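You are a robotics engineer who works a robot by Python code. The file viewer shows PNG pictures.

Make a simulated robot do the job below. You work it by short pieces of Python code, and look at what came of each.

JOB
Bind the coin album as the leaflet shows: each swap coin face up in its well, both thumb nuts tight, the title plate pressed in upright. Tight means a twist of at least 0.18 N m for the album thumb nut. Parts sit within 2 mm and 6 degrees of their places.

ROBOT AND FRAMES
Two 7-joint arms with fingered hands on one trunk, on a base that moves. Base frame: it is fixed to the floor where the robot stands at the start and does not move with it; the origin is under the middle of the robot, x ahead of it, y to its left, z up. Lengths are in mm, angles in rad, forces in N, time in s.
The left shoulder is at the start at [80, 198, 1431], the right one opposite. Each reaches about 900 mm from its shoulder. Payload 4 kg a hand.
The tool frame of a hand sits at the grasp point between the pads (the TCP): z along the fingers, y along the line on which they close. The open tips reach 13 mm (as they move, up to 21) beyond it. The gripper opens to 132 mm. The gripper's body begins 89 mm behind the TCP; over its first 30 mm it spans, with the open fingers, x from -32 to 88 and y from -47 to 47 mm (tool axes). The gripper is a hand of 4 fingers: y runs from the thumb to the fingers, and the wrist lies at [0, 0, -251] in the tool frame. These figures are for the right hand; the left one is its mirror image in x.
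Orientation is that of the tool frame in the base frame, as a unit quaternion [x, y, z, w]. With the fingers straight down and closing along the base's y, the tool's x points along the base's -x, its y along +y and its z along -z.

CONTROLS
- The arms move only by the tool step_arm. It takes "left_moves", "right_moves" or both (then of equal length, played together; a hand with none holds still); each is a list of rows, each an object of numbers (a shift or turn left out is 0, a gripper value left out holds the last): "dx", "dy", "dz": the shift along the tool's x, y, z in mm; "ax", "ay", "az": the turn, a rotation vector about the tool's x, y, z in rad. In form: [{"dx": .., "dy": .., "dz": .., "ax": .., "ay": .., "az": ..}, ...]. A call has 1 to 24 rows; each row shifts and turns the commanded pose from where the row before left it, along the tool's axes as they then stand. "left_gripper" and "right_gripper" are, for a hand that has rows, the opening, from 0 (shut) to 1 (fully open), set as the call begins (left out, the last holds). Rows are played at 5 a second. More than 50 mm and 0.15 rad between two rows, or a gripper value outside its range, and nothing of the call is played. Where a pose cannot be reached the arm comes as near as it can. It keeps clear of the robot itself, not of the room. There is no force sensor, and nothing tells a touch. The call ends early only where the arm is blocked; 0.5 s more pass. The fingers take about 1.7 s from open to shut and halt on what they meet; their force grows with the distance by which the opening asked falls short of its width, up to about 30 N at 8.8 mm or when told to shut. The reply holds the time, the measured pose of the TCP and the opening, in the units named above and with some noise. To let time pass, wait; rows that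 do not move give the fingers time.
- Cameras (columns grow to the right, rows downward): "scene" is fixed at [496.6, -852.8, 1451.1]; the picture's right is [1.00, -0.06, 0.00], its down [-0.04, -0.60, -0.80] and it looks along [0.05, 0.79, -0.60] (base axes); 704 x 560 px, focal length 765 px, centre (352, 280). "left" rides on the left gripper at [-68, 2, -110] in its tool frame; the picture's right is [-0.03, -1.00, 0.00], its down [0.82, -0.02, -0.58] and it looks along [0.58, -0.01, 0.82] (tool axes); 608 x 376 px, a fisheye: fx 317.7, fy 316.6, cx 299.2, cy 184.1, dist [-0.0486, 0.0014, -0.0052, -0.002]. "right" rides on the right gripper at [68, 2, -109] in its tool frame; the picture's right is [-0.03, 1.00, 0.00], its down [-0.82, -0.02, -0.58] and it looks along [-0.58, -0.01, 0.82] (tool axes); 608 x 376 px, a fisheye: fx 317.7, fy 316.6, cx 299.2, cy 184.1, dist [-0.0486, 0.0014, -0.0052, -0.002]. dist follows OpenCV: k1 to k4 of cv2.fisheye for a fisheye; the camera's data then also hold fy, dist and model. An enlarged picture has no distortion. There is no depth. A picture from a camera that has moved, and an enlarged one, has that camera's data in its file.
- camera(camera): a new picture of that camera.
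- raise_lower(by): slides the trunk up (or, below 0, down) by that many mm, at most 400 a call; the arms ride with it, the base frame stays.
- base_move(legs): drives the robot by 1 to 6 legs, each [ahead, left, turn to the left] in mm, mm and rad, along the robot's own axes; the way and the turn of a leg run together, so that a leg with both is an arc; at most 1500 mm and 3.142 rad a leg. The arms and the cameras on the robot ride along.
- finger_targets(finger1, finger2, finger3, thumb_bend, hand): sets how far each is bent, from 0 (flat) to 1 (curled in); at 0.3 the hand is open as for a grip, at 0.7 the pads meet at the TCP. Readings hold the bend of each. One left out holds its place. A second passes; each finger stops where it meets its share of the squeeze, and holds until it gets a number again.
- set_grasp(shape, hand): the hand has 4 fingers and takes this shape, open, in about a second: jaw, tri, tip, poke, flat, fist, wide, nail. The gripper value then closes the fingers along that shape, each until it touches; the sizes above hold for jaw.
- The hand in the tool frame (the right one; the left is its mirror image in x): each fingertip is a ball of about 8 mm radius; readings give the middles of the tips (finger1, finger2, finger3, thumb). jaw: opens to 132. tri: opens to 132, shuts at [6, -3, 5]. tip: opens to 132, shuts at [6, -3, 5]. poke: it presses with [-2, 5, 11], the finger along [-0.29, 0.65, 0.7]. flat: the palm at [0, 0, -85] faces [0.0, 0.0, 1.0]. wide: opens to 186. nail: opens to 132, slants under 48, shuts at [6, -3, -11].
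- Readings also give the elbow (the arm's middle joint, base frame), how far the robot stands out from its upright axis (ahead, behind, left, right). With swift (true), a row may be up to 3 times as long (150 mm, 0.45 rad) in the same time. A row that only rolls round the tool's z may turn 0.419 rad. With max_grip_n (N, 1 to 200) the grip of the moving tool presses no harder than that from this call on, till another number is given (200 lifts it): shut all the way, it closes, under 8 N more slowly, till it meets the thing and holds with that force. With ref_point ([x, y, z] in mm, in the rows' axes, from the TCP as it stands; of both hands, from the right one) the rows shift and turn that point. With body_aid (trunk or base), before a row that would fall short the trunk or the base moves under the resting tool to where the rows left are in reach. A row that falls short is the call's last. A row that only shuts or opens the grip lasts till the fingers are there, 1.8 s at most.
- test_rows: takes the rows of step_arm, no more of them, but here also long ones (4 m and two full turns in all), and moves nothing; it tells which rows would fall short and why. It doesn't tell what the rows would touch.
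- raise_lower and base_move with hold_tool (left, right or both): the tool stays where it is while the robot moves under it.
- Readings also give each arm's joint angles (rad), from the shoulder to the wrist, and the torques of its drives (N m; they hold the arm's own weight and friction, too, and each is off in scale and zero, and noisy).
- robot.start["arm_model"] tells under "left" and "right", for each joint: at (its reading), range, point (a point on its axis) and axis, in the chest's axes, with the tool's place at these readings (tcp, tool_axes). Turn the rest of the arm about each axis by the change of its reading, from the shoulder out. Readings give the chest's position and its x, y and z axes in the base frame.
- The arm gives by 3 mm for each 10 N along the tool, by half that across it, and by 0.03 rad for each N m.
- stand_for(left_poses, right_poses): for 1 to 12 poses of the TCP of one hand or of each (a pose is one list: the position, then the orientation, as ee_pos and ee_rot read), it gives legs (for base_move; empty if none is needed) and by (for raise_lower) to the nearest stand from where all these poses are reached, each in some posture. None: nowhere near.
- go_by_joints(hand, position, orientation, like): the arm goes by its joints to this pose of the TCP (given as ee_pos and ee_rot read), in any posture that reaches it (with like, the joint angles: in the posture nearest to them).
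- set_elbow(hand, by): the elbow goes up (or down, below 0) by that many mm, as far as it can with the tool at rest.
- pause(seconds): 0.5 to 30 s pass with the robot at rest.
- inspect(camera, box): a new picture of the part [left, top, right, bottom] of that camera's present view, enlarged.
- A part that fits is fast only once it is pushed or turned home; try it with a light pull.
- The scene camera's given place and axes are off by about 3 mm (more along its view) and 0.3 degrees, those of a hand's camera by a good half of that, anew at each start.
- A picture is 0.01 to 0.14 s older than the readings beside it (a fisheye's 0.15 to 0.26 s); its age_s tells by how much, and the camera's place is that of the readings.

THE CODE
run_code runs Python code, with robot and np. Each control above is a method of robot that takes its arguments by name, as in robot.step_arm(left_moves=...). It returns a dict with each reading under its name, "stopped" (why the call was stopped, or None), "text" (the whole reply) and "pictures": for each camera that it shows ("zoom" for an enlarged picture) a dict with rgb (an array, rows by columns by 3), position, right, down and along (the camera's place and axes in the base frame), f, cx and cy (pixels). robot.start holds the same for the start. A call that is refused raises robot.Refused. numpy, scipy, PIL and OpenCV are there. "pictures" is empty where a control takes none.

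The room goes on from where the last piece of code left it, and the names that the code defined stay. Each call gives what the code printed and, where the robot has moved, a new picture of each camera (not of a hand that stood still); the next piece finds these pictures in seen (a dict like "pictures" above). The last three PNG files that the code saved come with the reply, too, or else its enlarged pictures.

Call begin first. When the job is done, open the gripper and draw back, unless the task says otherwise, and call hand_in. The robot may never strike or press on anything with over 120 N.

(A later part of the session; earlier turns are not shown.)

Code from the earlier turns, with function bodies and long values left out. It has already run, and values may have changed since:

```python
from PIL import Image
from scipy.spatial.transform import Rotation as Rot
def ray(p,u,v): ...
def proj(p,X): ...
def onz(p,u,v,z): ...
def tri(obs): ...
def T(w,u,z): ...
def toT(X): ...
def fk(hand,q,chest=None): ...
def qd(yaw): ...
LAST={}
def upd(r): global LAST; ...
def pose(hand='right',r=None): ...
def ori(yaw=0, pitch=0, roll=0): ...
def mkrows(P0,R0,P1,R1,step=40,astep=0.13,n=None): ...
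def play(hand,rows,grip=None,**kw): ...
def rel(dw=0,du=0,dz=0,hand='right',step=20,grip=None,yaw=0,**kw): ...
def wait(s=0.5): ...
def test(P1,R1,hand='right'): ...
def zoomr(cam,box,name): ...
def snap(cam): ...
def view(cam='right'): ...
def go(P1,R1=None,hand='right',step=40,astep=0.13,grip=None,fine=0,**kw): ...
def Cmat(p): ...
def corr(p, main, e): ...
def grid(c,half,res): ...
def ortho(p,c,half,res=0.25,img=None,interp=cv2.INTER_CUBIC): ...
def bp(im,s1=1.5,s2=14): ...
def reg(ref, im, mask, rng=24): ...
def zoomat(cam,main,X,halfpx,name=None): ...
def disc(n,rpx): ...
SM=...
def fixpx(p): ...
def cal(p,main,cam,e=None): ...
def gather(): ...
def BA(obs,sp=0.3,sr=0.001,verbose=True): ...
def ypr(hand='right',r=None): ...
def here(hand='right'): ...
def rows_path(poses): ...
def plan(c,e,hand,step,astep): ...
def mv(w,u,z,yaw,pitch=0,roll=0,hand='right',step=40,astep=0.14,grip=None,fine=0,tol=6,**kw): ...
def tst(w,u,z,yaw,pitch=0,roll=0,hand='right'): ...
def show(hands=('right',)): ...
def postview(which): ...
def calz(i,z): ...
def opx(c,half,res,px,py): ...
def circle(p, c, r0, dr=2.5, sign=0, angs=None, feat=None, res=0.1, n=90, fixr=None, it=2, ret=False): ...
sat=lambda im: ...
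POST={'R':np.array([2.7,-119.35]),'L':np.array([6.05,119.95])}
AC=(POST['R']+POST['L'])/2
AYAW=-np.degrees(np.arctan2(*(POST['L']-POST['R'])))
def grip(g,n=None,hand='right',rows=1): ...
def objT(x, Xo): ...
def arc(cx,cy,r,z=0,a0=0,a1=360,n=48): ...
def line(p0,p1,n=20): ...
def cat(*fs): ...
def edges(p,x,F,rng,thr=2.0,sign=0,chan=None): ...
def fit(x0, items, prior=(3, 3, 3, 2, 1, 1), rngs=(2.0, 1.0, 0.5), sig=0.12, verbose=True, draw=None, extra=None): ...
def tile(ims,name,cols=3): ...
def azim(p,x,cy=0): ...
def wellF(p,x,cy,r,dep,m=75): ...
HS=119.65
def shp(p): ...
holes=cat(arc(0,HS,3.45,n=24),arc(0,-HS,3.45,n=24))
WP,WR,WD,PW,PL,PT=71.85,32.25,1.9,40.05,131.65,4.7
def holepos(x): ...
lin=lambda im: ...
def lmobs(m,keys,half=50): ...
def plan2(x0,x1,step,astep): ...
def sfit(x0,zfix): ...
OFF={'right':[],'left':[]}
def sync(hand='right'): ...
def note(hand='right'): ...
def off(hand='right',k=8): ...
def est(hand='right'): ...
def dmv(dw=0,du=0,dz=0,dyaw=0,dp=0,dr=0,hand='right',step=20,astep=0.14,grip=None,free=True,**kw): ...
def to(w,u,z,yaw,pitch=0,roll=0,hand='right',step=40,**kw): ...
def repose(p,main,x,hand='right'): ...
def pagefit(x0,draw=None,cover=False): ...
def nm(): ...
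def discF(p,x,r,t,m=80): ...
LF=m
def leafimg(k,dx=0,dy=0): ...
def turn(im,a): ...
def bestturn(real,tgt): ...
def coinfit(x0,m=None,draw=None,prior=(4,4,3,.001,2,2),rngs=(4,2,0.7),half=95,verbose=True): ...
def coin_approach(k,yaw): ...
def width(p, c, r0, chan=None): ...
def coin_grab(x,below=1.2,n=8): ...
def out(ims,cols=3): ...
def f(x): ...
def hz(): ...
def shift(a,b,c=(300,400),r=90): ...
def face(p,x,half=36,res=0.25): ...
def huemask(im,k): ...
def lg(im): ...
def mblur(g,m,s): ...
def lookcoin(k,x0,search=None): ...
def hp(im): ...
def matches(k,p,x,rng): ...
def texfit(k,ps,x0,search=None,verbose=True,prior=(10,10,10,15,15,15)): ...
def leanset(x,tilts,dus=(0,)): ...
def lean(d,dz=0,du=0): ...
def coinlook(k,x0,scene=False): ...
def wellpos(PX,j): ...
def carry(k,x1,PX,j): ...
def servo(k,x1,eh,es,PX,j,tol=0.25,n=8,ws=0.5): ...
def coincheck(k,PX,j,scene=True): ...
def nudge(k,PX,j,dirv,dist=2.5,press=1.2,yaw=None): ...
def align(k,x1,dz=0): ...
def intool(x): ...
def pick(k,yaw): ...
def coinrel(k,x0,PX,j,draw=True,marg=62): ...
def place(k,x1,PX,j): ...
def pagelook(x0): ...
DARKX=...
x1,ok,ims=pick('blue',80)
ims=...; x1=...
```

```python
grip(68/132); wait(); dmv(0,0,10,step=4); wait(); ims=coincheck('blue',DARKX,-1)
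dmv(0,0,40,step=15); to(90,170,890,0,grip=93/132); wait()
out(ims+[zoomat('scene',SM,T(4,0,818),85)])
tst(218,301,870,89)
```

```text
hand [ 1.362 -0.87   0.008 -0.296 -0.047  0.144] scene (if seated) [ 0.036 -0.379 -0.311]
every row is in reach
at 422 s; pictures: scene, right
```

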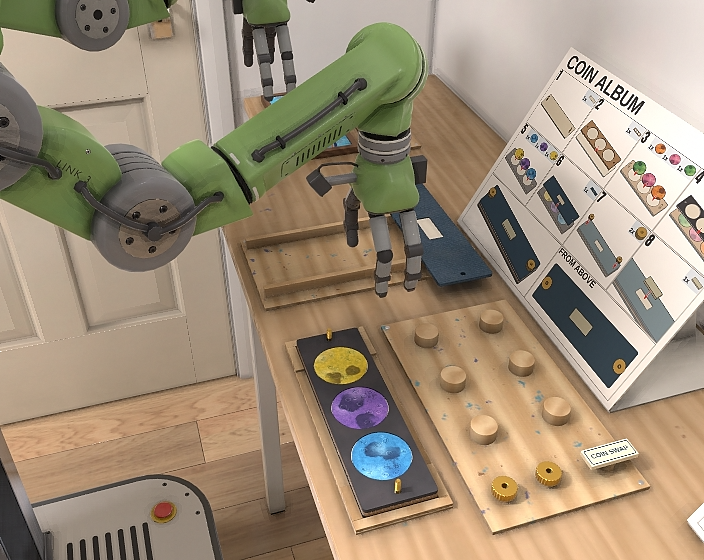

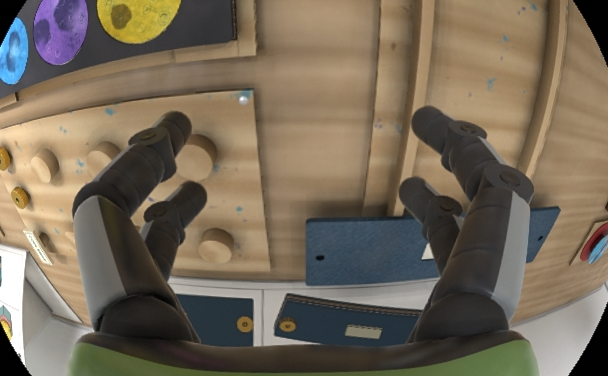

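View /workdir/runs/start0/o046.png

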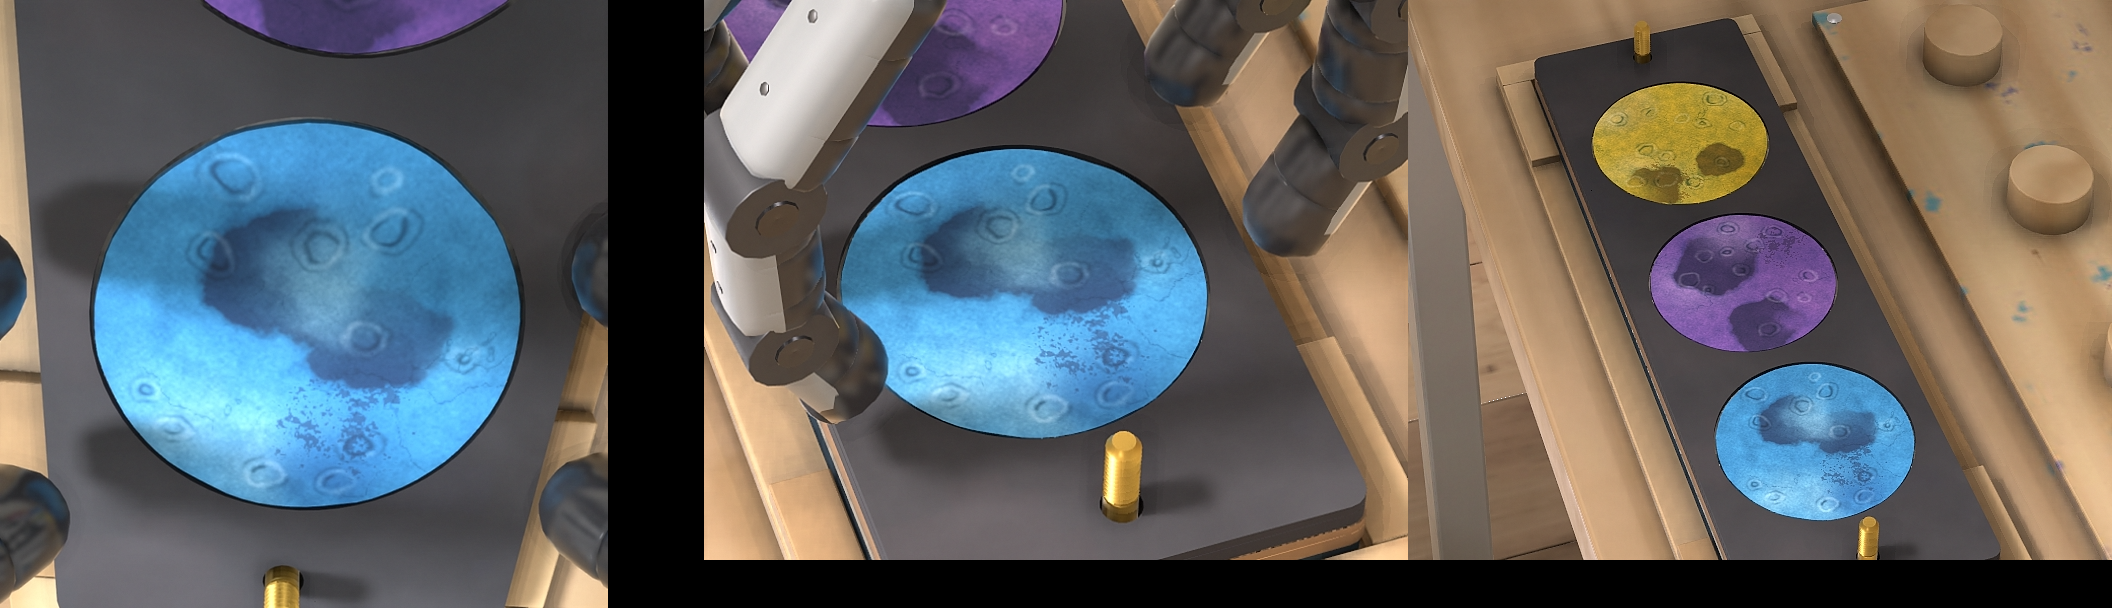

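```python
to(60,330,900,0); wait()
zsc=cal(zoomat('scene',SM,T(218,300,827),75),SM,'scene')
to(180,300,910,0); wait(); m=snap('right')
zc=repose(zoomat('right',m,T(218,300,827),175),m,est()); zc2=repose(zoomat('right',m,T(218,300,827),55),m,est())
o1=ortho(zc,[218,300,827.2],(55,145),0.25); o2=ortho(zsc,[218,300,827.2],(55,145),0.25)
Image.fromarray(np.vstack([o1,o2])).save(nm())
out([zc,zc2,zsc])
```

```text
at 426 s; pictures: scene, right, o047.png
```

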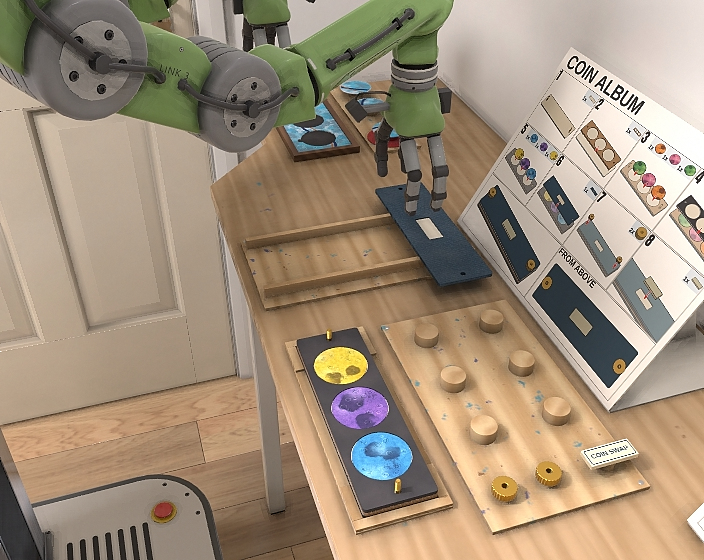

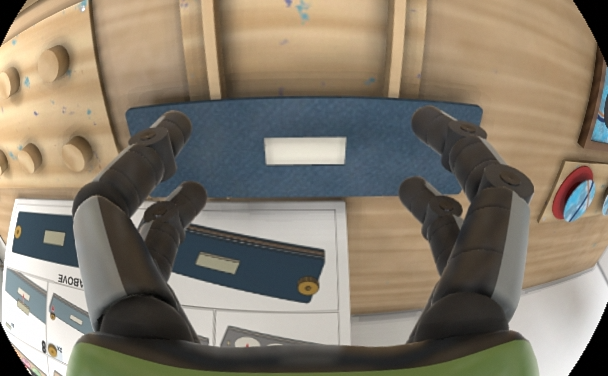

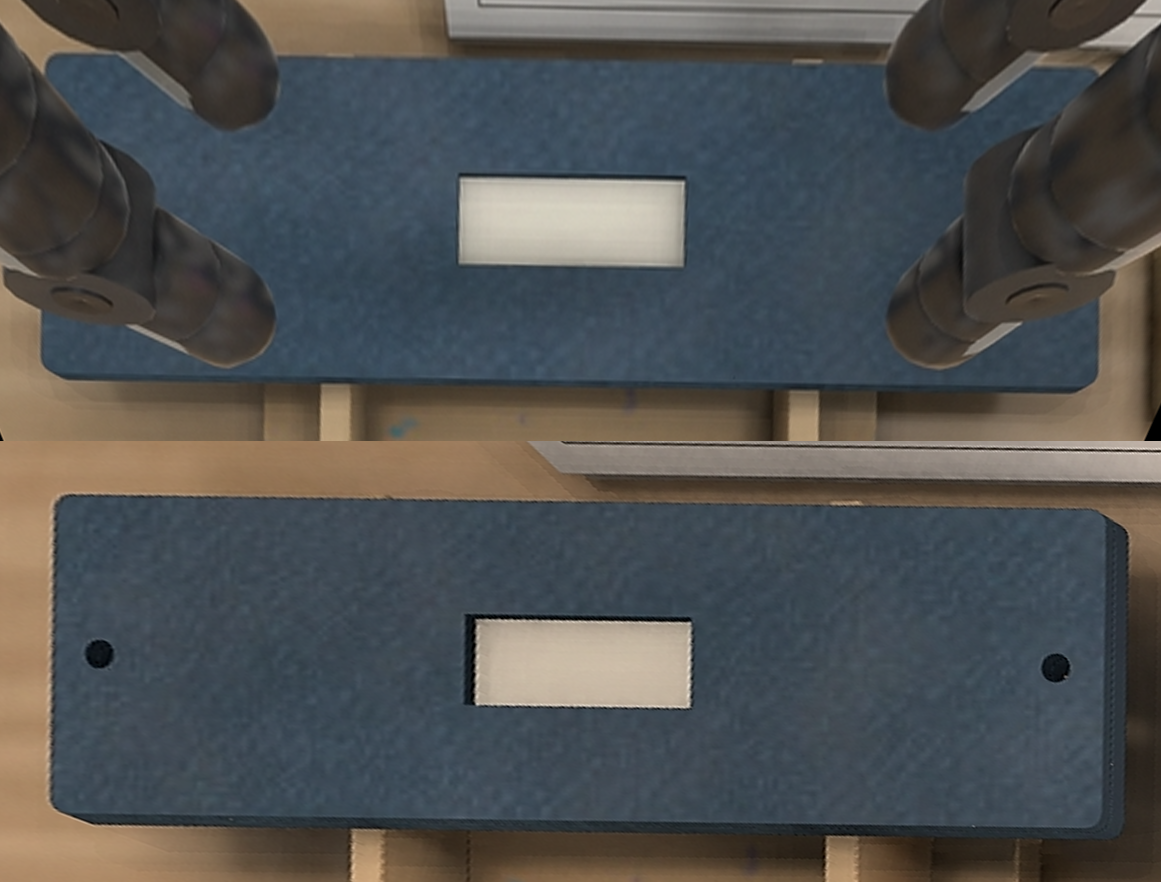

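```python
def rectF(p,x,a,b,dep,pocket=True,n=(10,20),mg=1.5):
    # a: half size along x, b: along y; edges seen from p
    c=Rot.from_euler('ZYX',np.radians(x[3:6])).inv().apply(toT(p['position'])-np.array(x[:3])); o=[]
    for s in (1,-1):
        face_=c[0]*s>a
        z=(0 if face_ else -dep) if pocket else (-dep if face_ else 0)
        o.append(line([s*a,-s*(b-mg),z],[s*a,s*(b-mg),z],n[1]))
        face_=c[1]*s>b
        z=(0 if face_ else -dep) if pocket else (-dep if face_ else 0)
        o.append(line([s*(a-mg),s*b,z],[-s*(a-mg),s*b,z],n[0]))
    return cat(*o)
x0=np.array([217.9,300.6,827.2,-0.85,0,0])
xc=fit(x0,[(zc2,lambda s:rectF(zc2,x0,s[0],s[1],s[2]),dict(sign=-1)),(zsc,lambda s:rectF(zsc,x0,s[0],s[1],s[2]),dict(sign=-1)),(zsc,holes,{}),(zsc,lambda s:rectF(zsc,x0,PW,PL,s[3],False,mg=6),{})],extra=[11.4,28.5,2.0,4.7],draw=nm())
pm=repose(m,m,est()); sm=cal(SM,SM,'scene')
X,er=tri([(pm,345,203),(sm,460,219)]); print('leaflet corner',toT(X),er)
X2,er=tri([(cal(LF,LF,'right'),393,341),(sm,571,48)]); print('leaflet top',toT(X2),er)
```

```text
fit [218.796 302.135 826.21   -0.807   0.141   0.011  11.511  28.565   2.106   4.872] n [60, 58, 48, 60] med [0.06, 0.06, 0.07, 0.05]
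leaflet corner [286.525 337.165 804.123] [2.08, 2.08]
leaflet top [ 431.994  333.361 1062.554] [0.51, 0.51]
at 426 s; pictures: o049.png
```

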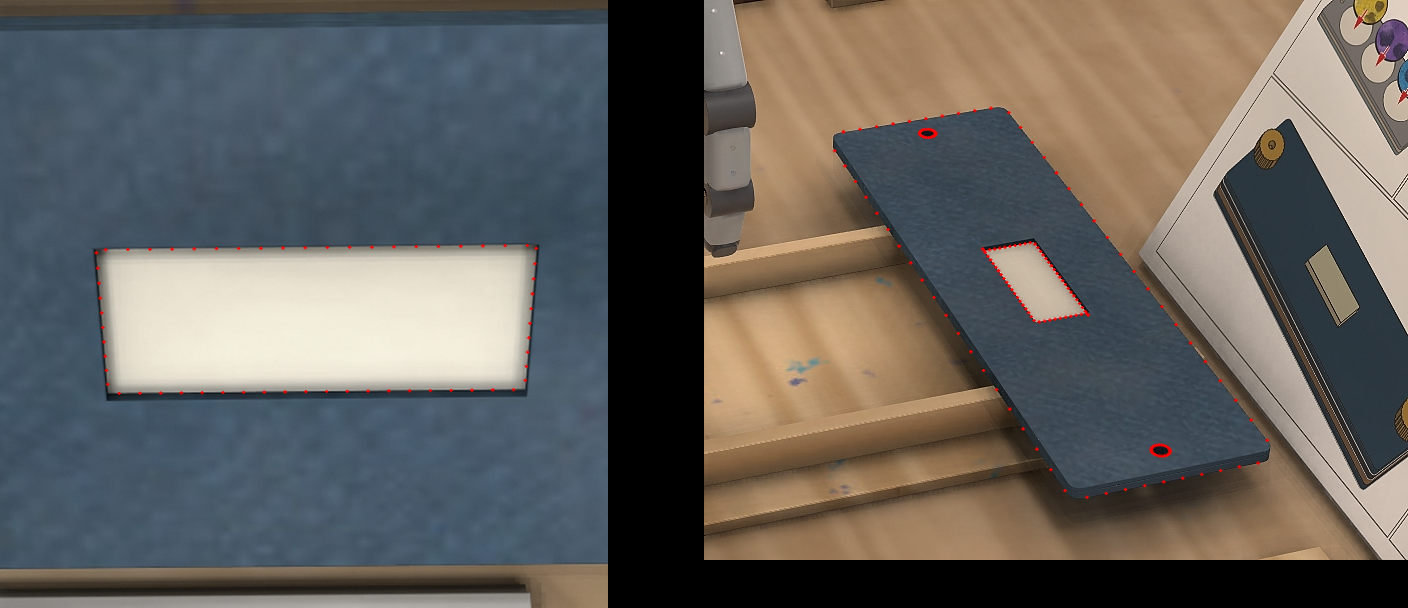

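```python
KA,KB,KD=11.45,28.5,2.1
def coverlook(x0,draw=None):
    m=snap('right'); zr=repose(zoomat('right',m,T(x0[0],x0[1]+25,x0[2]),125),m,est())
    sides=cat(line([PW,45,0],[PW,122,0],25),line([-PW,122,0],[-PW,45,0],25),line([33,PL,0],[-33,PL,0],20),line([PW,-8,0],[PW,8,0],6),line([-PW,8,0],[-PW,-8,0],6))
    x=fit(x0,[(zr,rectF(zr,x0,KA,KB,KD),dict(sign=-1))],prior=(5,5,3,2,.3,.3),rngs=(4,2),verbose=False)
    x=fit(x,[(zr,rectF(zr,x0,KA,KB,KD),dict(sign=-1)),(zr,arc(0,HS,3.45,n=24),{}),(zr,sides,{})],prior=(3,3,3,2,2,2),rngs=(2.5,1.2,0.6),draw=draw); print('in tool',intool(x)); return x,zr
def coverfit(x0,draw=None):
    xr,zr=coverlook(x0,draw)
    z=cal(zoomat('scene',SM,T(x0[0],x0[1]-70,x0[2]),62),SM,'scene')
    it=[(z,rectF(z,xr,KA,KB,KD),dict(sign=-1)),(z,cat(arc(0,-HS,3.45,n=24),line([PW,-125,0],[PW,-60,0])),{})]
    xs=fit(xr,it,prior=(5,5,0.001,1,0.001,0.001),rngs=(2.5,1.2,0.6))
    for nm_,x in (('hand',xr),('scene',xs)):
        h=holepos(x); print(nm_,'R err',h[0][:2]-POST['R'],'z',round(h[0][2],2),' L err',h[1][:2]-POST['L'],'z',round(h[1][2],2))
    return xr,xs
to(200,301,885,90-0.82,grip=91/132); to(218.2,301.2,875,90-0.82,step=12); to(218.2,301.2,852,90-0.82,step=10); wait(); show()
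xd,zr=coverlook([218.2,301.2,827.2,-0.82,0,0],nm())
```

```text
right T [217.594 301.727 852.2  ] ypr [89.008  0.071  0.09 ] w 91.6 q [-0.445  0.887  0.023  0.518  2.618  1.712 -0.059] tq [ 1.   18.97 12.47  6.19 -0.11 -0.04 -0.33]
fit [218.949 303.151 825.775  -0.752  -0.185   0.285] n [60, 24, 81] med [0.04, 0.1, 0.04]
in tool [-1.834 -0.898 26.213]
at 433 s; pictures: scene, right, o050.png
```

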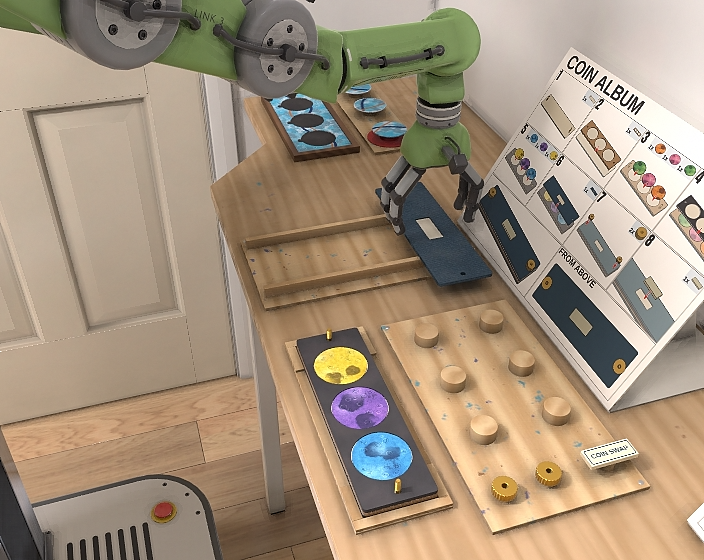

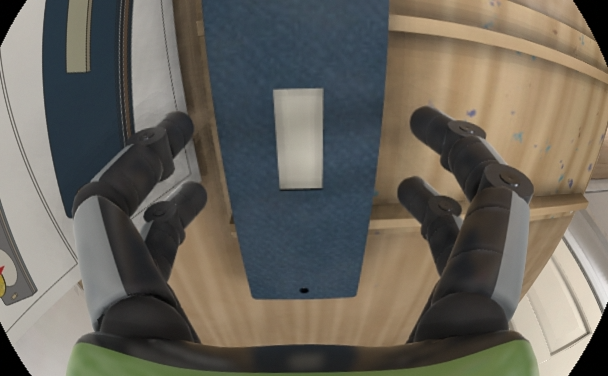

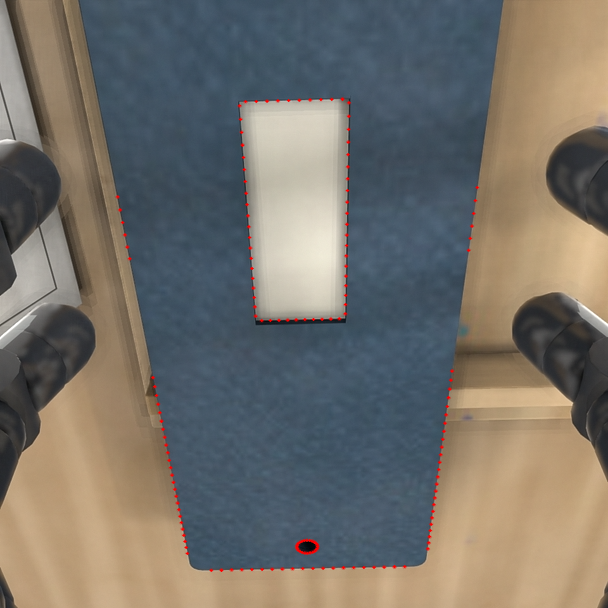

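```python
e=est(); dmv(xd[0]-e[0],xd[1]-e[1]-0.5,xd[2]+3.8-e[2],xd[3]+90-e[3],step=5); wait(); show()
xd,zr=coverlook(xd)
assert 2.3<intool(xd)[2]<4.8
grip(83/132); grip(75.5/132); wait(); print(LAST['right_gripper_width'],LAST['right_fingertips'])
xd,zr=coverlook(xd)
dmv(0,0,5,step=2.5); wait(1); xd[2]+=5; xd,zr=coverlook(xd); wait(2); xd,zr=coverlook(xd); print(LAST['right_gripper_width']); out([zr])
```

```text
right T [219.661 302.112 829.   ] ypr [89.008 -0.019  0.161] w 91.6 q [-0.447  1.094 -0.159  0.305  2.717  1.47   0.042] tq [ 1.03 19.24 12.15  6.1  -0.05  0.02 -0.32]
fit [218.779 302.928 825.886  -0.711  -0.108   0.186] n [60, 24, 81] med [0.03, 0.09, 0.04]
in tool [-0.345  0.453  3.579]
76.9 [[17.8, 45.3, 4.9], [-18.0, 47.5, 5.0], [-17.9, -47.1, 5.4], [18.7, -46.0, 5.1]]
fit [219.29  302.991 825.93   -0.72   -0.113   0.217] n [60, 24, 82] med [0.03, 0.09, 0.03]
in tool [-0.414 -0.057  3.535]
fit [219.682 302.87  830.58   -0.787  -0.129   0.164] n [60, 24, 82] med [0.02, 0.1, 0.03]
in tool [-0.418 -0.079  3.638]
fit [219.691 302.881 830.57   -0.789  -0.133   0.165] n [60, 24, 82] med [0.02, 0.09, 0.03]
in tool [-0.429 -0.087  3.648]
76.7
at 441 s; pictures: scene, right, o051.png
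```

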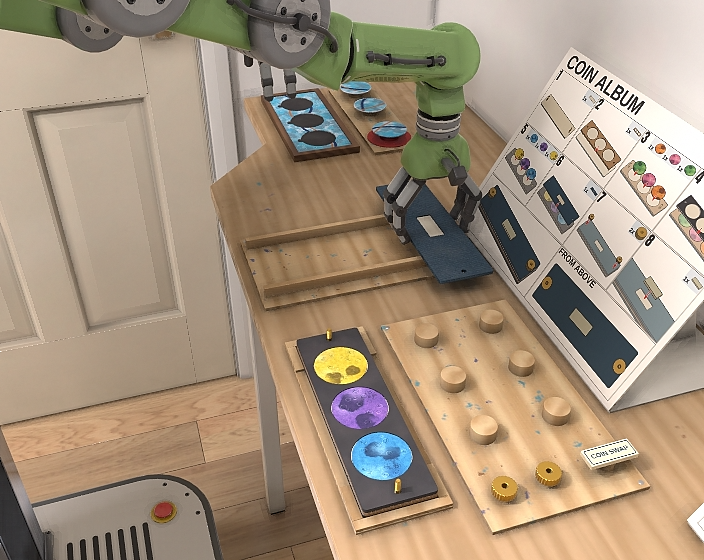

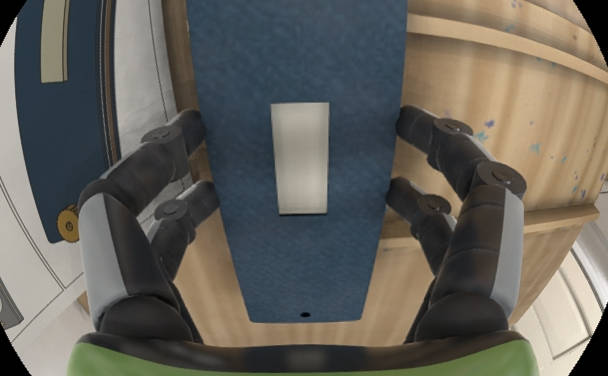

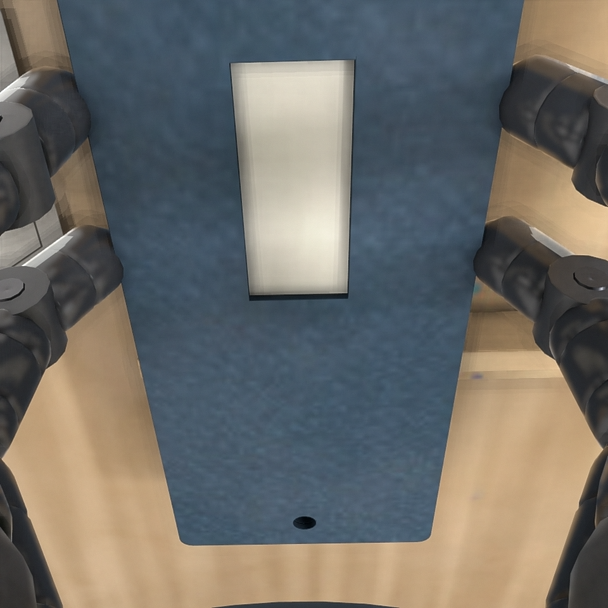

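```python
d0=intool(xd)
dmv(-6,0,30,step=8); to(130,270,866,90+AYAW,step=20)
to(AC[0],AC[1],866,90+AYAW,step=20); wait()
to(AC[0],AC[1]+d0[0],852,90+AYAW,step=7); wait()
xr,xs=coverfit([AC[0],AC[1],852-3.6,AYAW,0,0],nm()); show()
m=snap('right')
```

```text
fit [  4.099   0.148 848.452  -0.779  -0.14    0.192] n [60, 24, 82] med [0.03, 0.11, 0.04]
in tool [-0.368 -0.147  3.798]
fit [  2.847  -0.005 848.452  -0.848  -0.14    0.192] n [51, 44] med [0.04, 0.09]
hand R err [-0.227 -0.14 ] z 848.05  L err [-0.325 -0.164] z 848.85
scene R err [-1.622 -0.291] z 848.05  L err [-1.434 -0.319] z 848.85
right T [  1.735  -0.872 852.4  ] ypr [89.008 -0.09   0.071] w 76.7 q [ 0.159 -0.469  0.78   1.513  2.299  2.304 -0.983] tq [ 0.61  5.04 10.05  6.6  -0.02 -0.06 -0.29]
at 450 s; pictures: scene, right, o052.png
```

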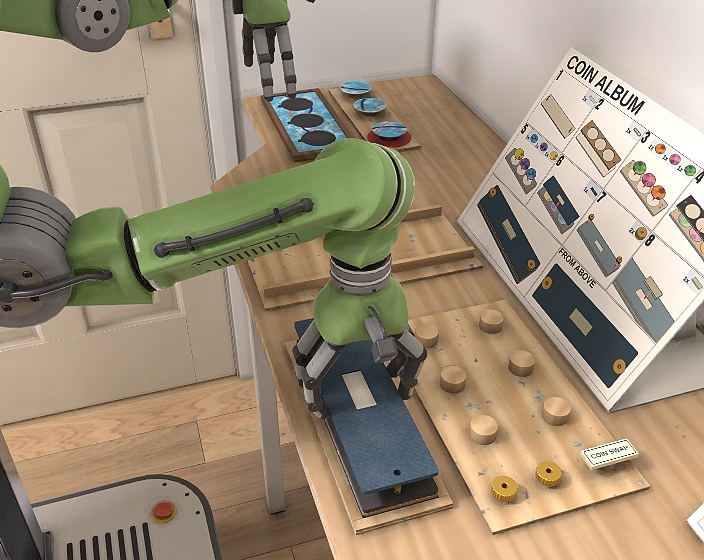

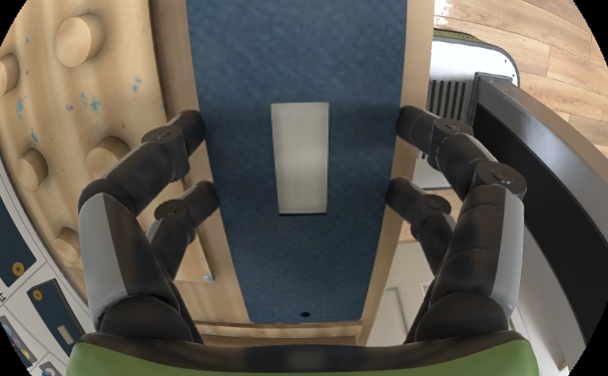

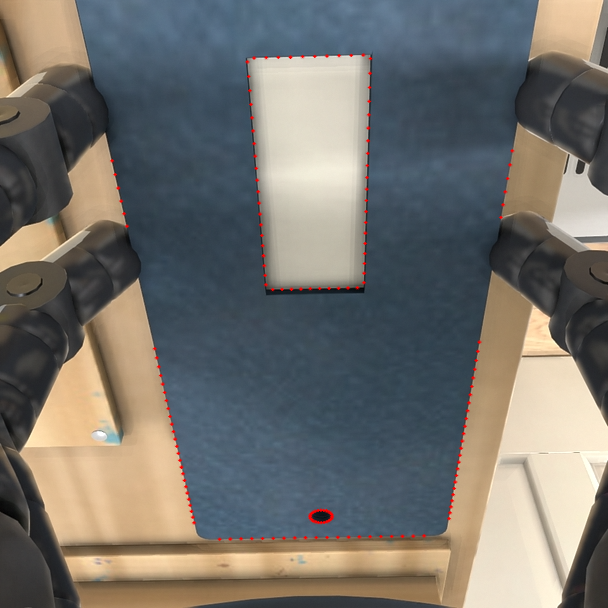

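```python
def refresh(n=3,amp=4,hand='right'):
    OFF[hand]=OFF[hand][-1:]
    for i in range(n):
        dmv(0,0,amp,hand=hand); dmv(0,0,-amp,hand=hand)
    wait(); print('off',off(hand),'sd',np.std(OFF[hand],0)[:3],len(OFF[hand]))
dmv(1.4,0,0); refresh()
xr,xs=coverfit([AC[0],AC[1],852-3.6,AYAW,0,0])
dz=841.5-xr[2]; dmv(0,0,dz,step=3); wait()
xr,xs=coverfit([AC[0],AC[1],841.5,AYAW,0,0])
out([zoomat('scene',SM,T(*POST['R'],835),45)])
```

```text
off [-0.735  2.105 -1.27  -0.356  0.133  0.171] sd [0.344 0.78  0.692] 7
fit [  4.942   0.155 848.062  -0.917   0.042   0.232] n [60, 24, 81] med [0.02, 0.06, 0.05]
in tool [-0.377 -0.141  3.852]
fit [  4.557   0.832 848.062  -0.798   0.042   0.232] n [49, 44] med [0.02, 0.09]
hand R err [ 0.327 -0.128] z 847.58  L err [ 0.806 -0.161] z 848.55
scene R err [0.19  0.545] z 847.58  L err [0.174 0.52 ] z 848.55
fit [  4.905   0.149 841.469  -0.913  -0.078   0.213] n [60, 24, 82] med [0.03, 0.09, 0.03]
in tool [-0.366 -0.129  3.827]
fit [  4.678   0.704 841.469  -0.821  -0.078   0.213] n [51, 44] med [0.04, 0.1]
hand R err [ 0.299 -0.135] z 841.02  L err [ 0.761 -0.167] z 841.91
scene R err [0.264 0.417] z 841.02  L err [0.342 0.391] z 841.91
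at 455 s; pictures: scene, right, o053.png
```

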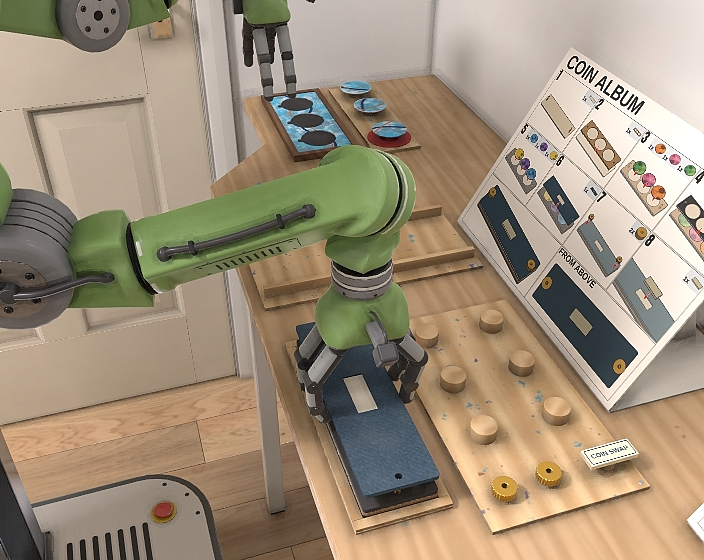

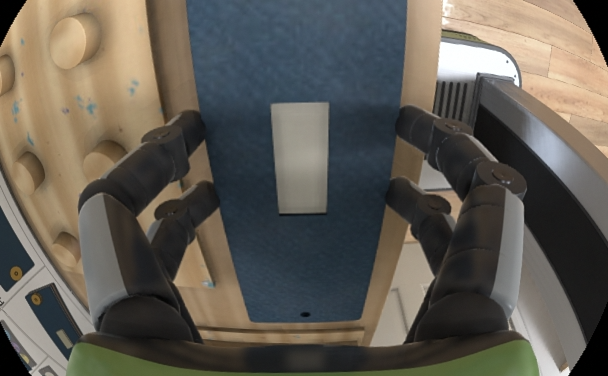

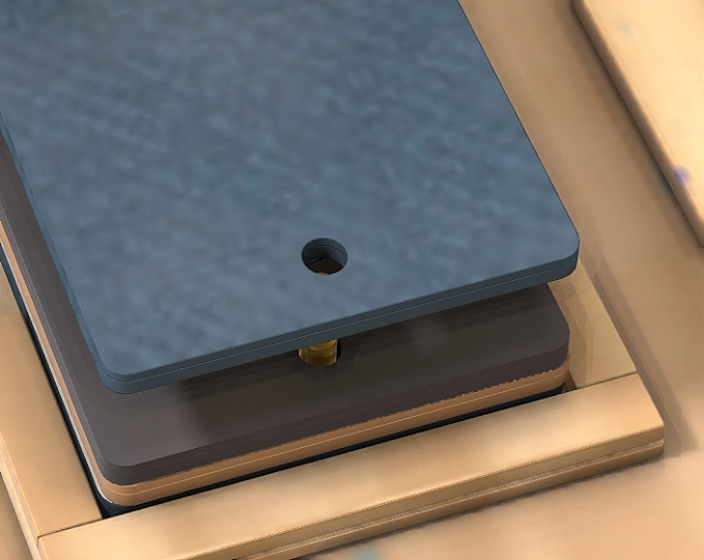

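```python
dmv(-0.15,-0.25,-8,step=1.5); wait(); show()
m=snap('right'); z1=zoomat('scene',SM,T(*POST['R'],835),45); z2=zoomat('right',m,T(*POST['L'],835),40)
out([z1,z2])
```

```text
right T [  4.194  -0.177 837.5  ] ypr [89.008 -0.09   0.071] w 76.7 q [ 0.157 -0.443  0.731  1.499  2.337  2.243 -0.942] tq [ 1.04  5.4  10.61  6.96 -0.08 -0.05 -0.32]
at 457 s; pictures: scene, right, o054.png
```

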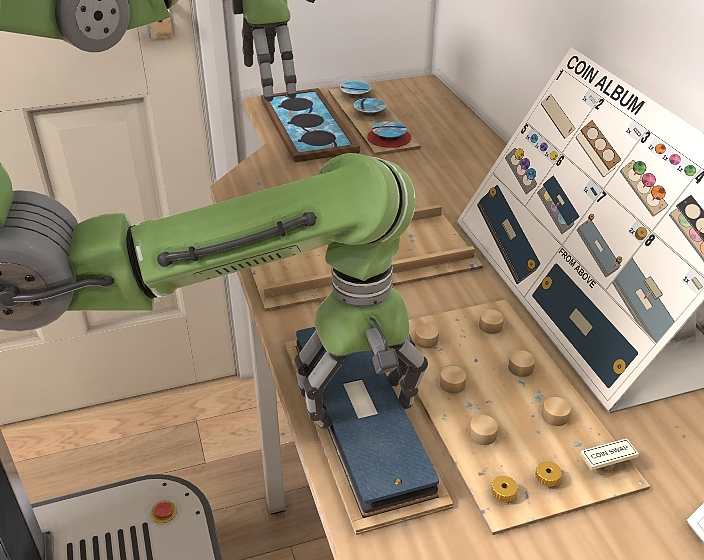

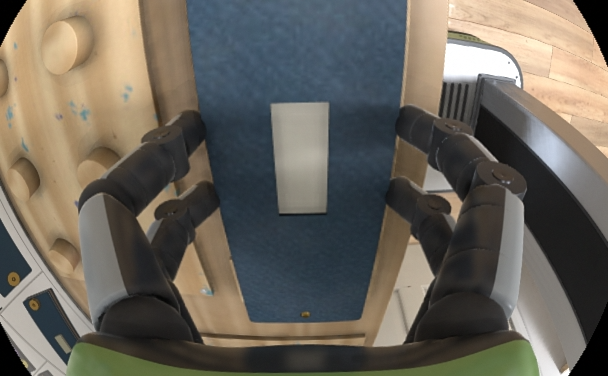

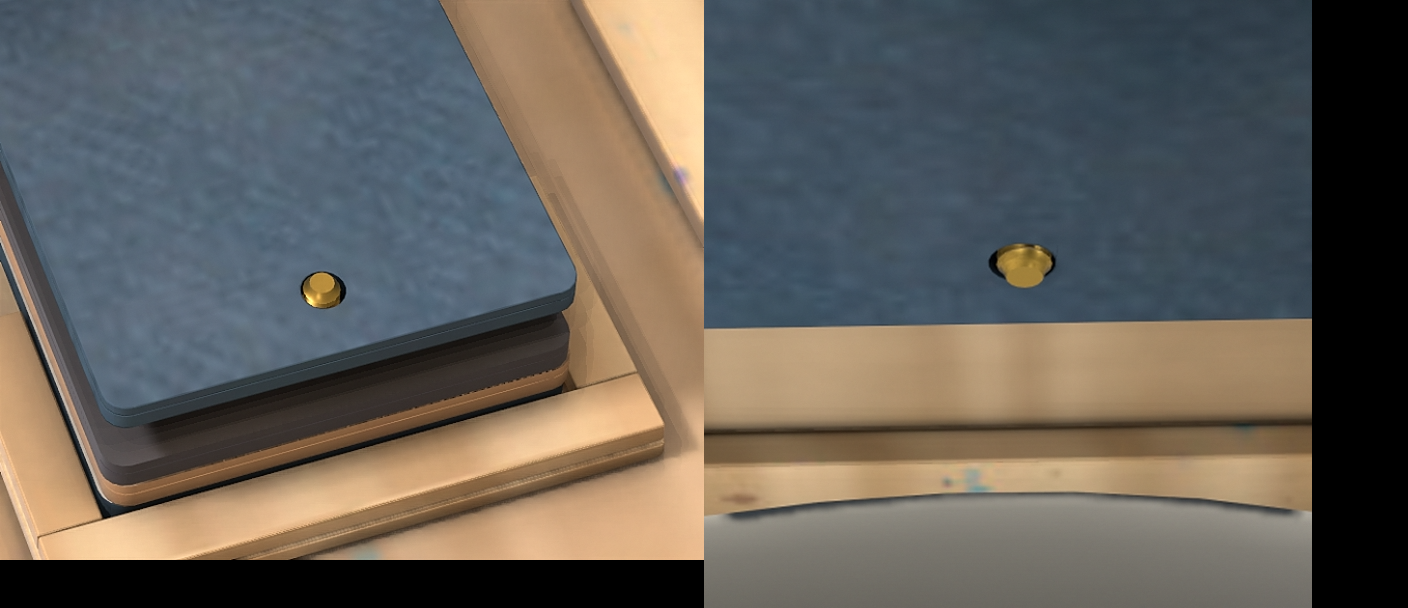

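```python
dmv(0,0,-10,step=2); wait(); show()
grip(93/132); dmv(0,0,15,step=5); dmv(0,0,30); wait()
xr,xs=coverfit([4.4,0.3,823.2,-0.8,0,0])
to(130,40,900,45,grip=1); wait()
ims=[zoomat('scene',SM,T(*POST['R'],820),45),zoomat('scene',SM,T(*POST['L'],820),45)]
ZN=cal(zoomat('scene',SM,T(135,-147,818),48),SM,'scene'); ZP=cal(zoomat('scene',SM,T(228,-149,825),45),SM,'scene')
out(ims+[ZN,ZP],2)
```

```text
right T [  5.436   0.219 828.1  ] ypr [89.008 -0.09   0.071] w 76.7 q [ 0.157 -0.431  0.703  1.492  2.363  2.201 -0.915] tq [ 0.82  5.39 10.28  6.82 -0.1  -0.03 -0.31]
fit [  5.002  -0.658 823.423  -0.912  -0.079   0.309] n [60, 21, 80] med [0.03, 0.5, 0.03]
in tool [ 0.394 -0.256 48.828]
fit [  4.536   0.743 823.423  -0.787  -0.079   0.309] n [48, 39] med [0.03, 0.06]
hand R err [ 0.399 -0.941] z 822.78  L err [ 0.856 -0.975] z 824.07
scene R err [0.194 0.456] z 822.78  L err [0.127 0.43 ] z 824.07
at 465 s; pictures: scene, right, o055.png
```

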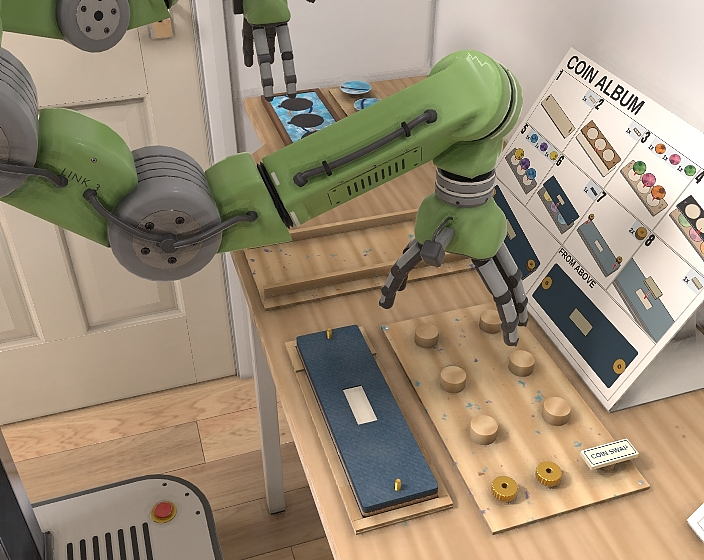

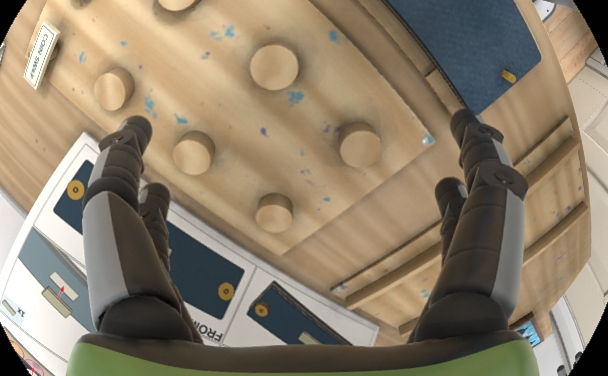

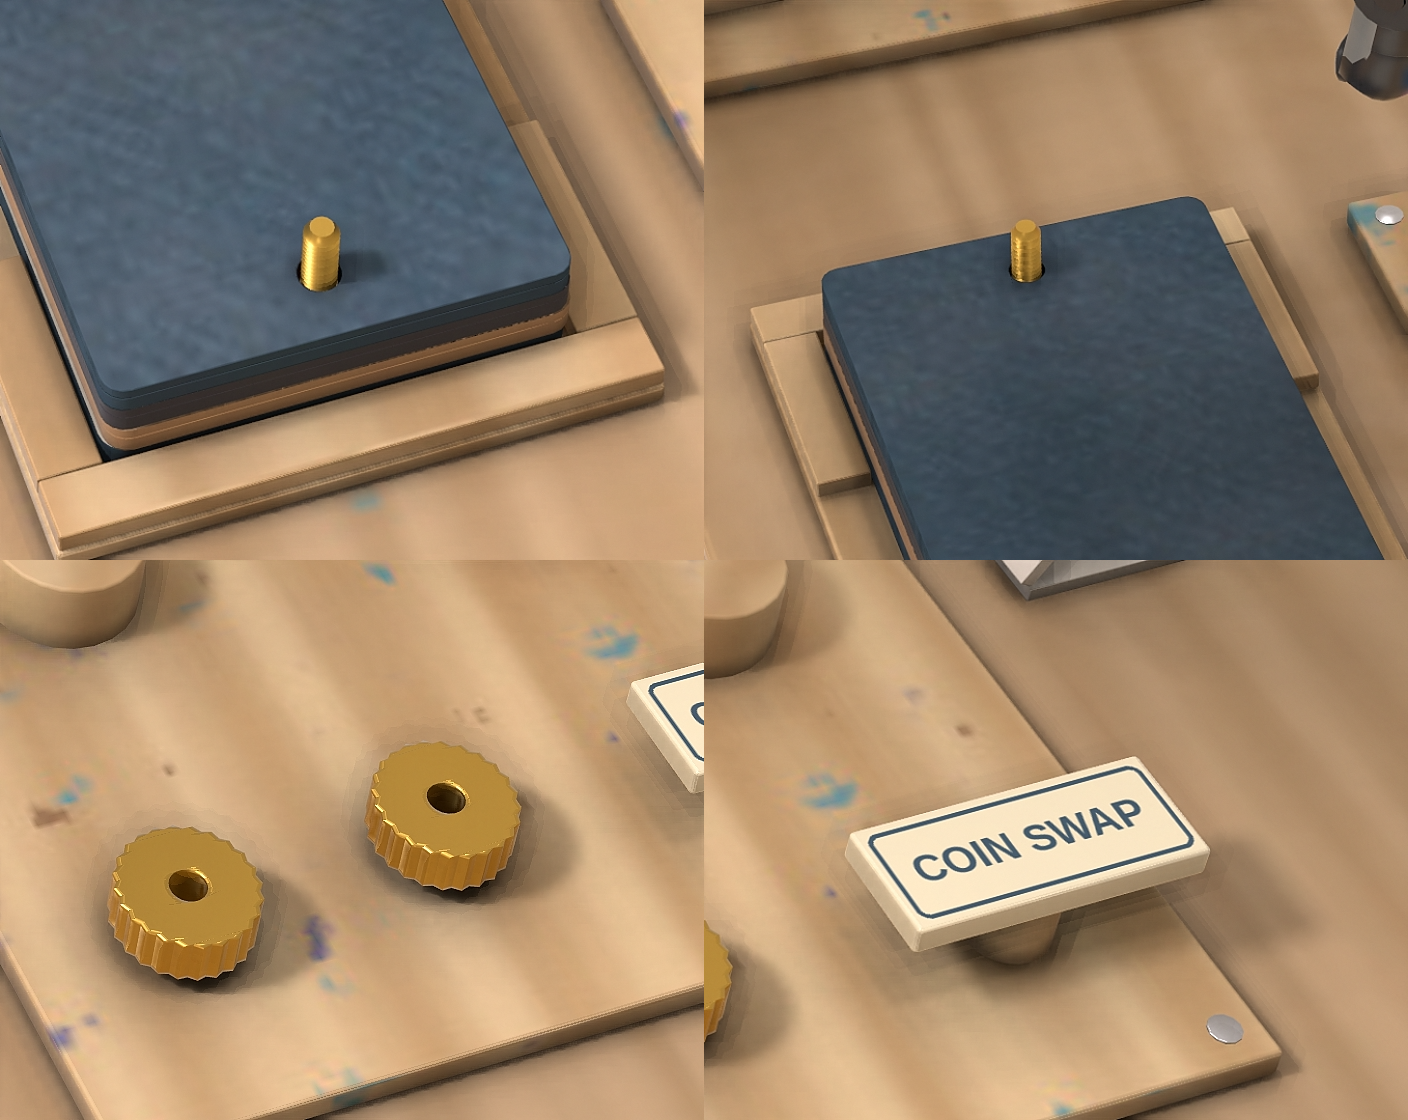

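```python
to(110,-100,890,0); 
ims=[]
for sh in ('tri','tip'):
    r=upd(robot.set_grasp(shape=sh,hand='right')); print(sh,r['right_gripper_width'],r['right_fingertips'])
    for wd in (45,25,10):
        grip(wd/132); print('  ',wd,LAST['right_gripper_width'],LAST['right_fingertips'])
        if wd==25: wait(); ims+=[snap('right'),zoomat('scene',SM,T(110,-100,910),60)]
out(ims,2)
```

```text
tri 131.7 [[17.6, 73.9, 5.0], [-18.0, 73.7, 4.9], [-18.3, -73.3, 5.6], [18.7, -73.7, 5.3]]
   45 46.6 [[18.1, 30.2, 6.3], [-18.3, 30.1, 4.8], [-18.4, -29.9, 4.6], [19.1, -30.3, 4.7]]
   25 21.6 [[17.5, 14.0, 3.6], [-17.6, 13.8, 4.3], [-17.8, -15.9, 3.5], [18.9, -17.8, 4.2]]
   10 8.9 [[18.3, 8.8, 3.5], [-18.0, 7.4, 2.5], [-17.7, -10.1, 4.0], [18.8, -9.3, 3.4]]
tip 122.9 [[18.0, 72.7, 6.2], [-17.6, 71.8, 6.0], [-17.9, -72.5, 6.5], [19.0, -73.1, 5.9]]
   45 43.7 [[18.4, 29.0, 4.5], [-17.4, 29.4, 4.5], [-17.6, -30.0, 4.6], [18.9, -30.8, 5.7]]
   25 24.3 [[18.2, 19.2, 5.4], [-18.1, 19.8, 6.1], [-17.1, -20.5, 4.5], [18.1, -20.7, 4.8]]
   10 9.2 [[18.8, 10.3, 4.8], [-18.2, 8.7, 4.3], [-17.5, -9.7, 3.7], [19.2, -9.6, 4.0]]
at 479 s; pictures: scene, right, o056.png
```

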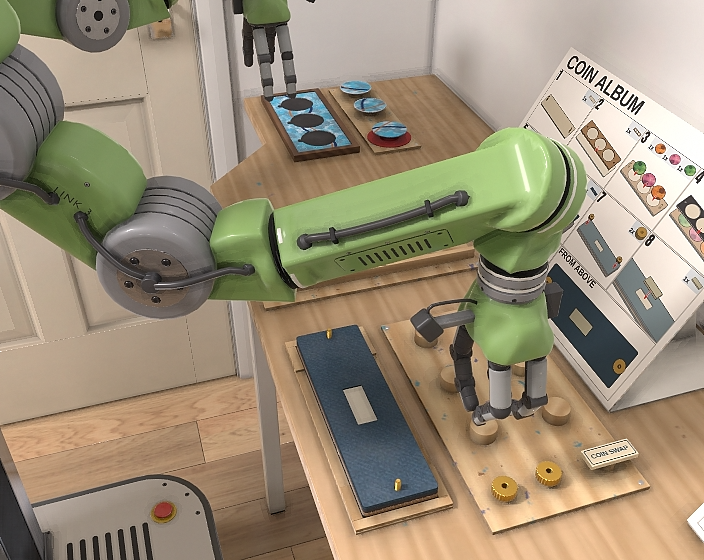

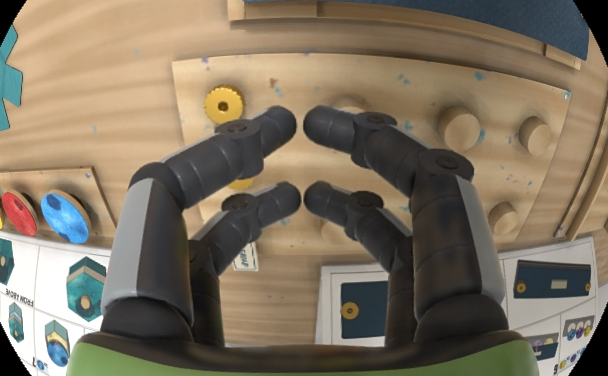

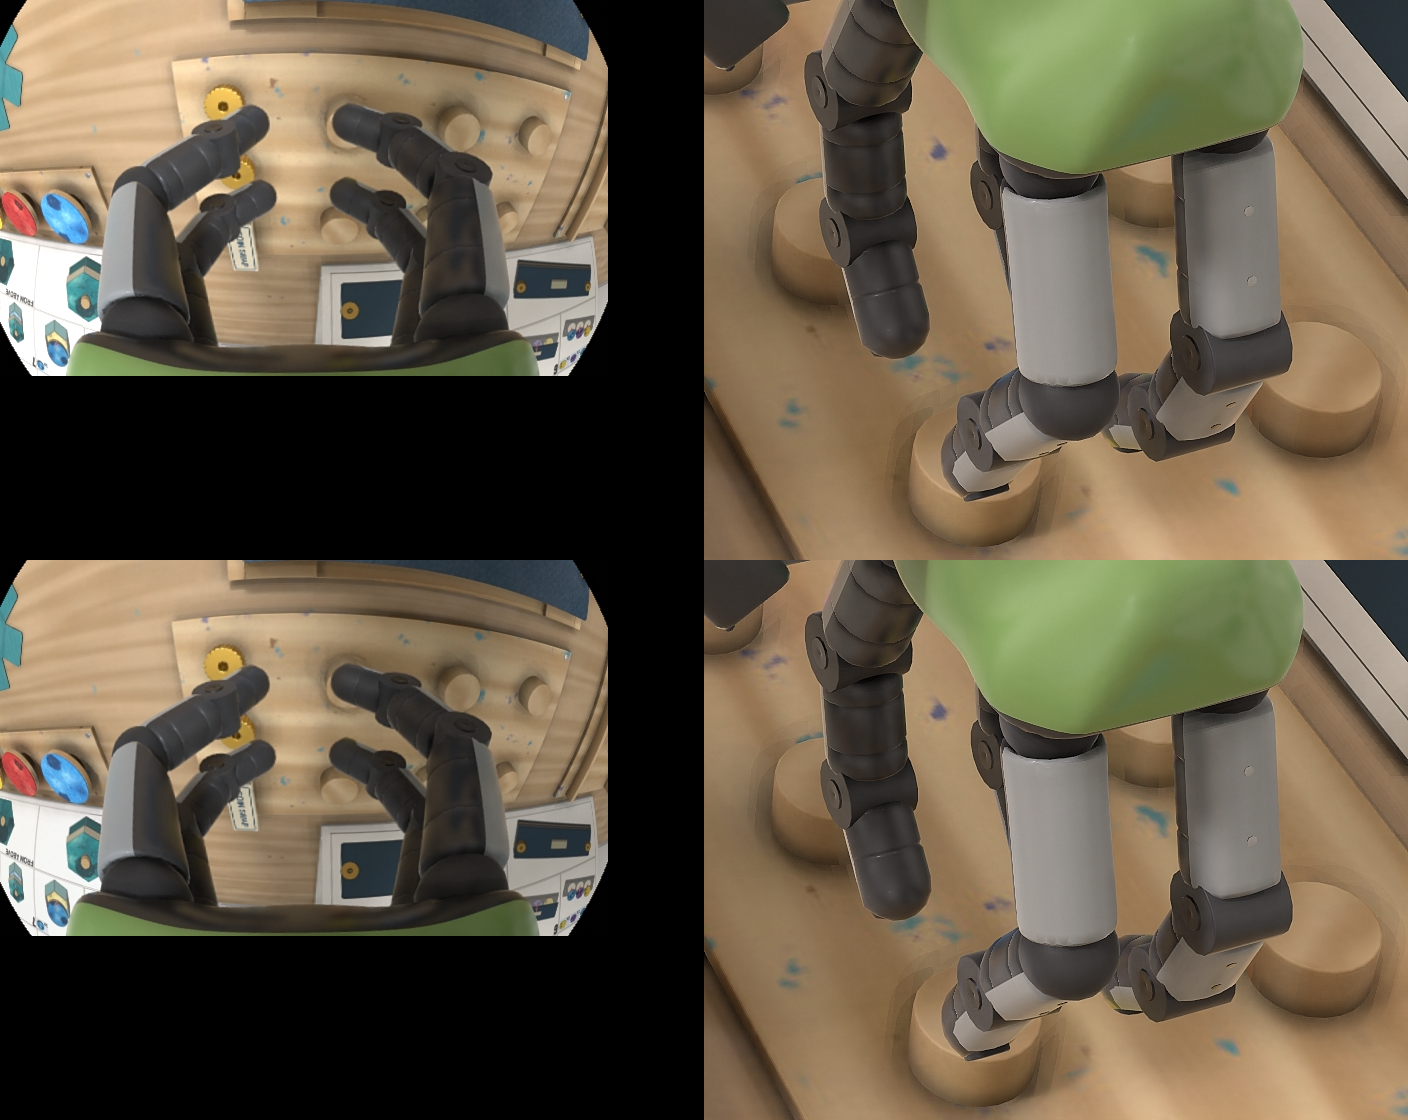

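```python
upd(robot.set_grasp(shape='jaw',hand='right'))
to(135,-147,870,0); refresh(2); m=snap('right')
zn=repose(zoomat('right',m,T(135,-147,818),85),m,est())
print(zn['f'])
out([zn,ZN,ortho(zn,[135,-147,819],(50,25),0.125)[:,:],ortho(ZN,[135,-147,819],(50,25),0.125)],4)
```

```text
off [-0.468  1.956 -1.277  0.065 -0.032 -0.003] sd [0.765 0.859 0.585] 5
1001.4
at 484 s; pictures: scene, right
```

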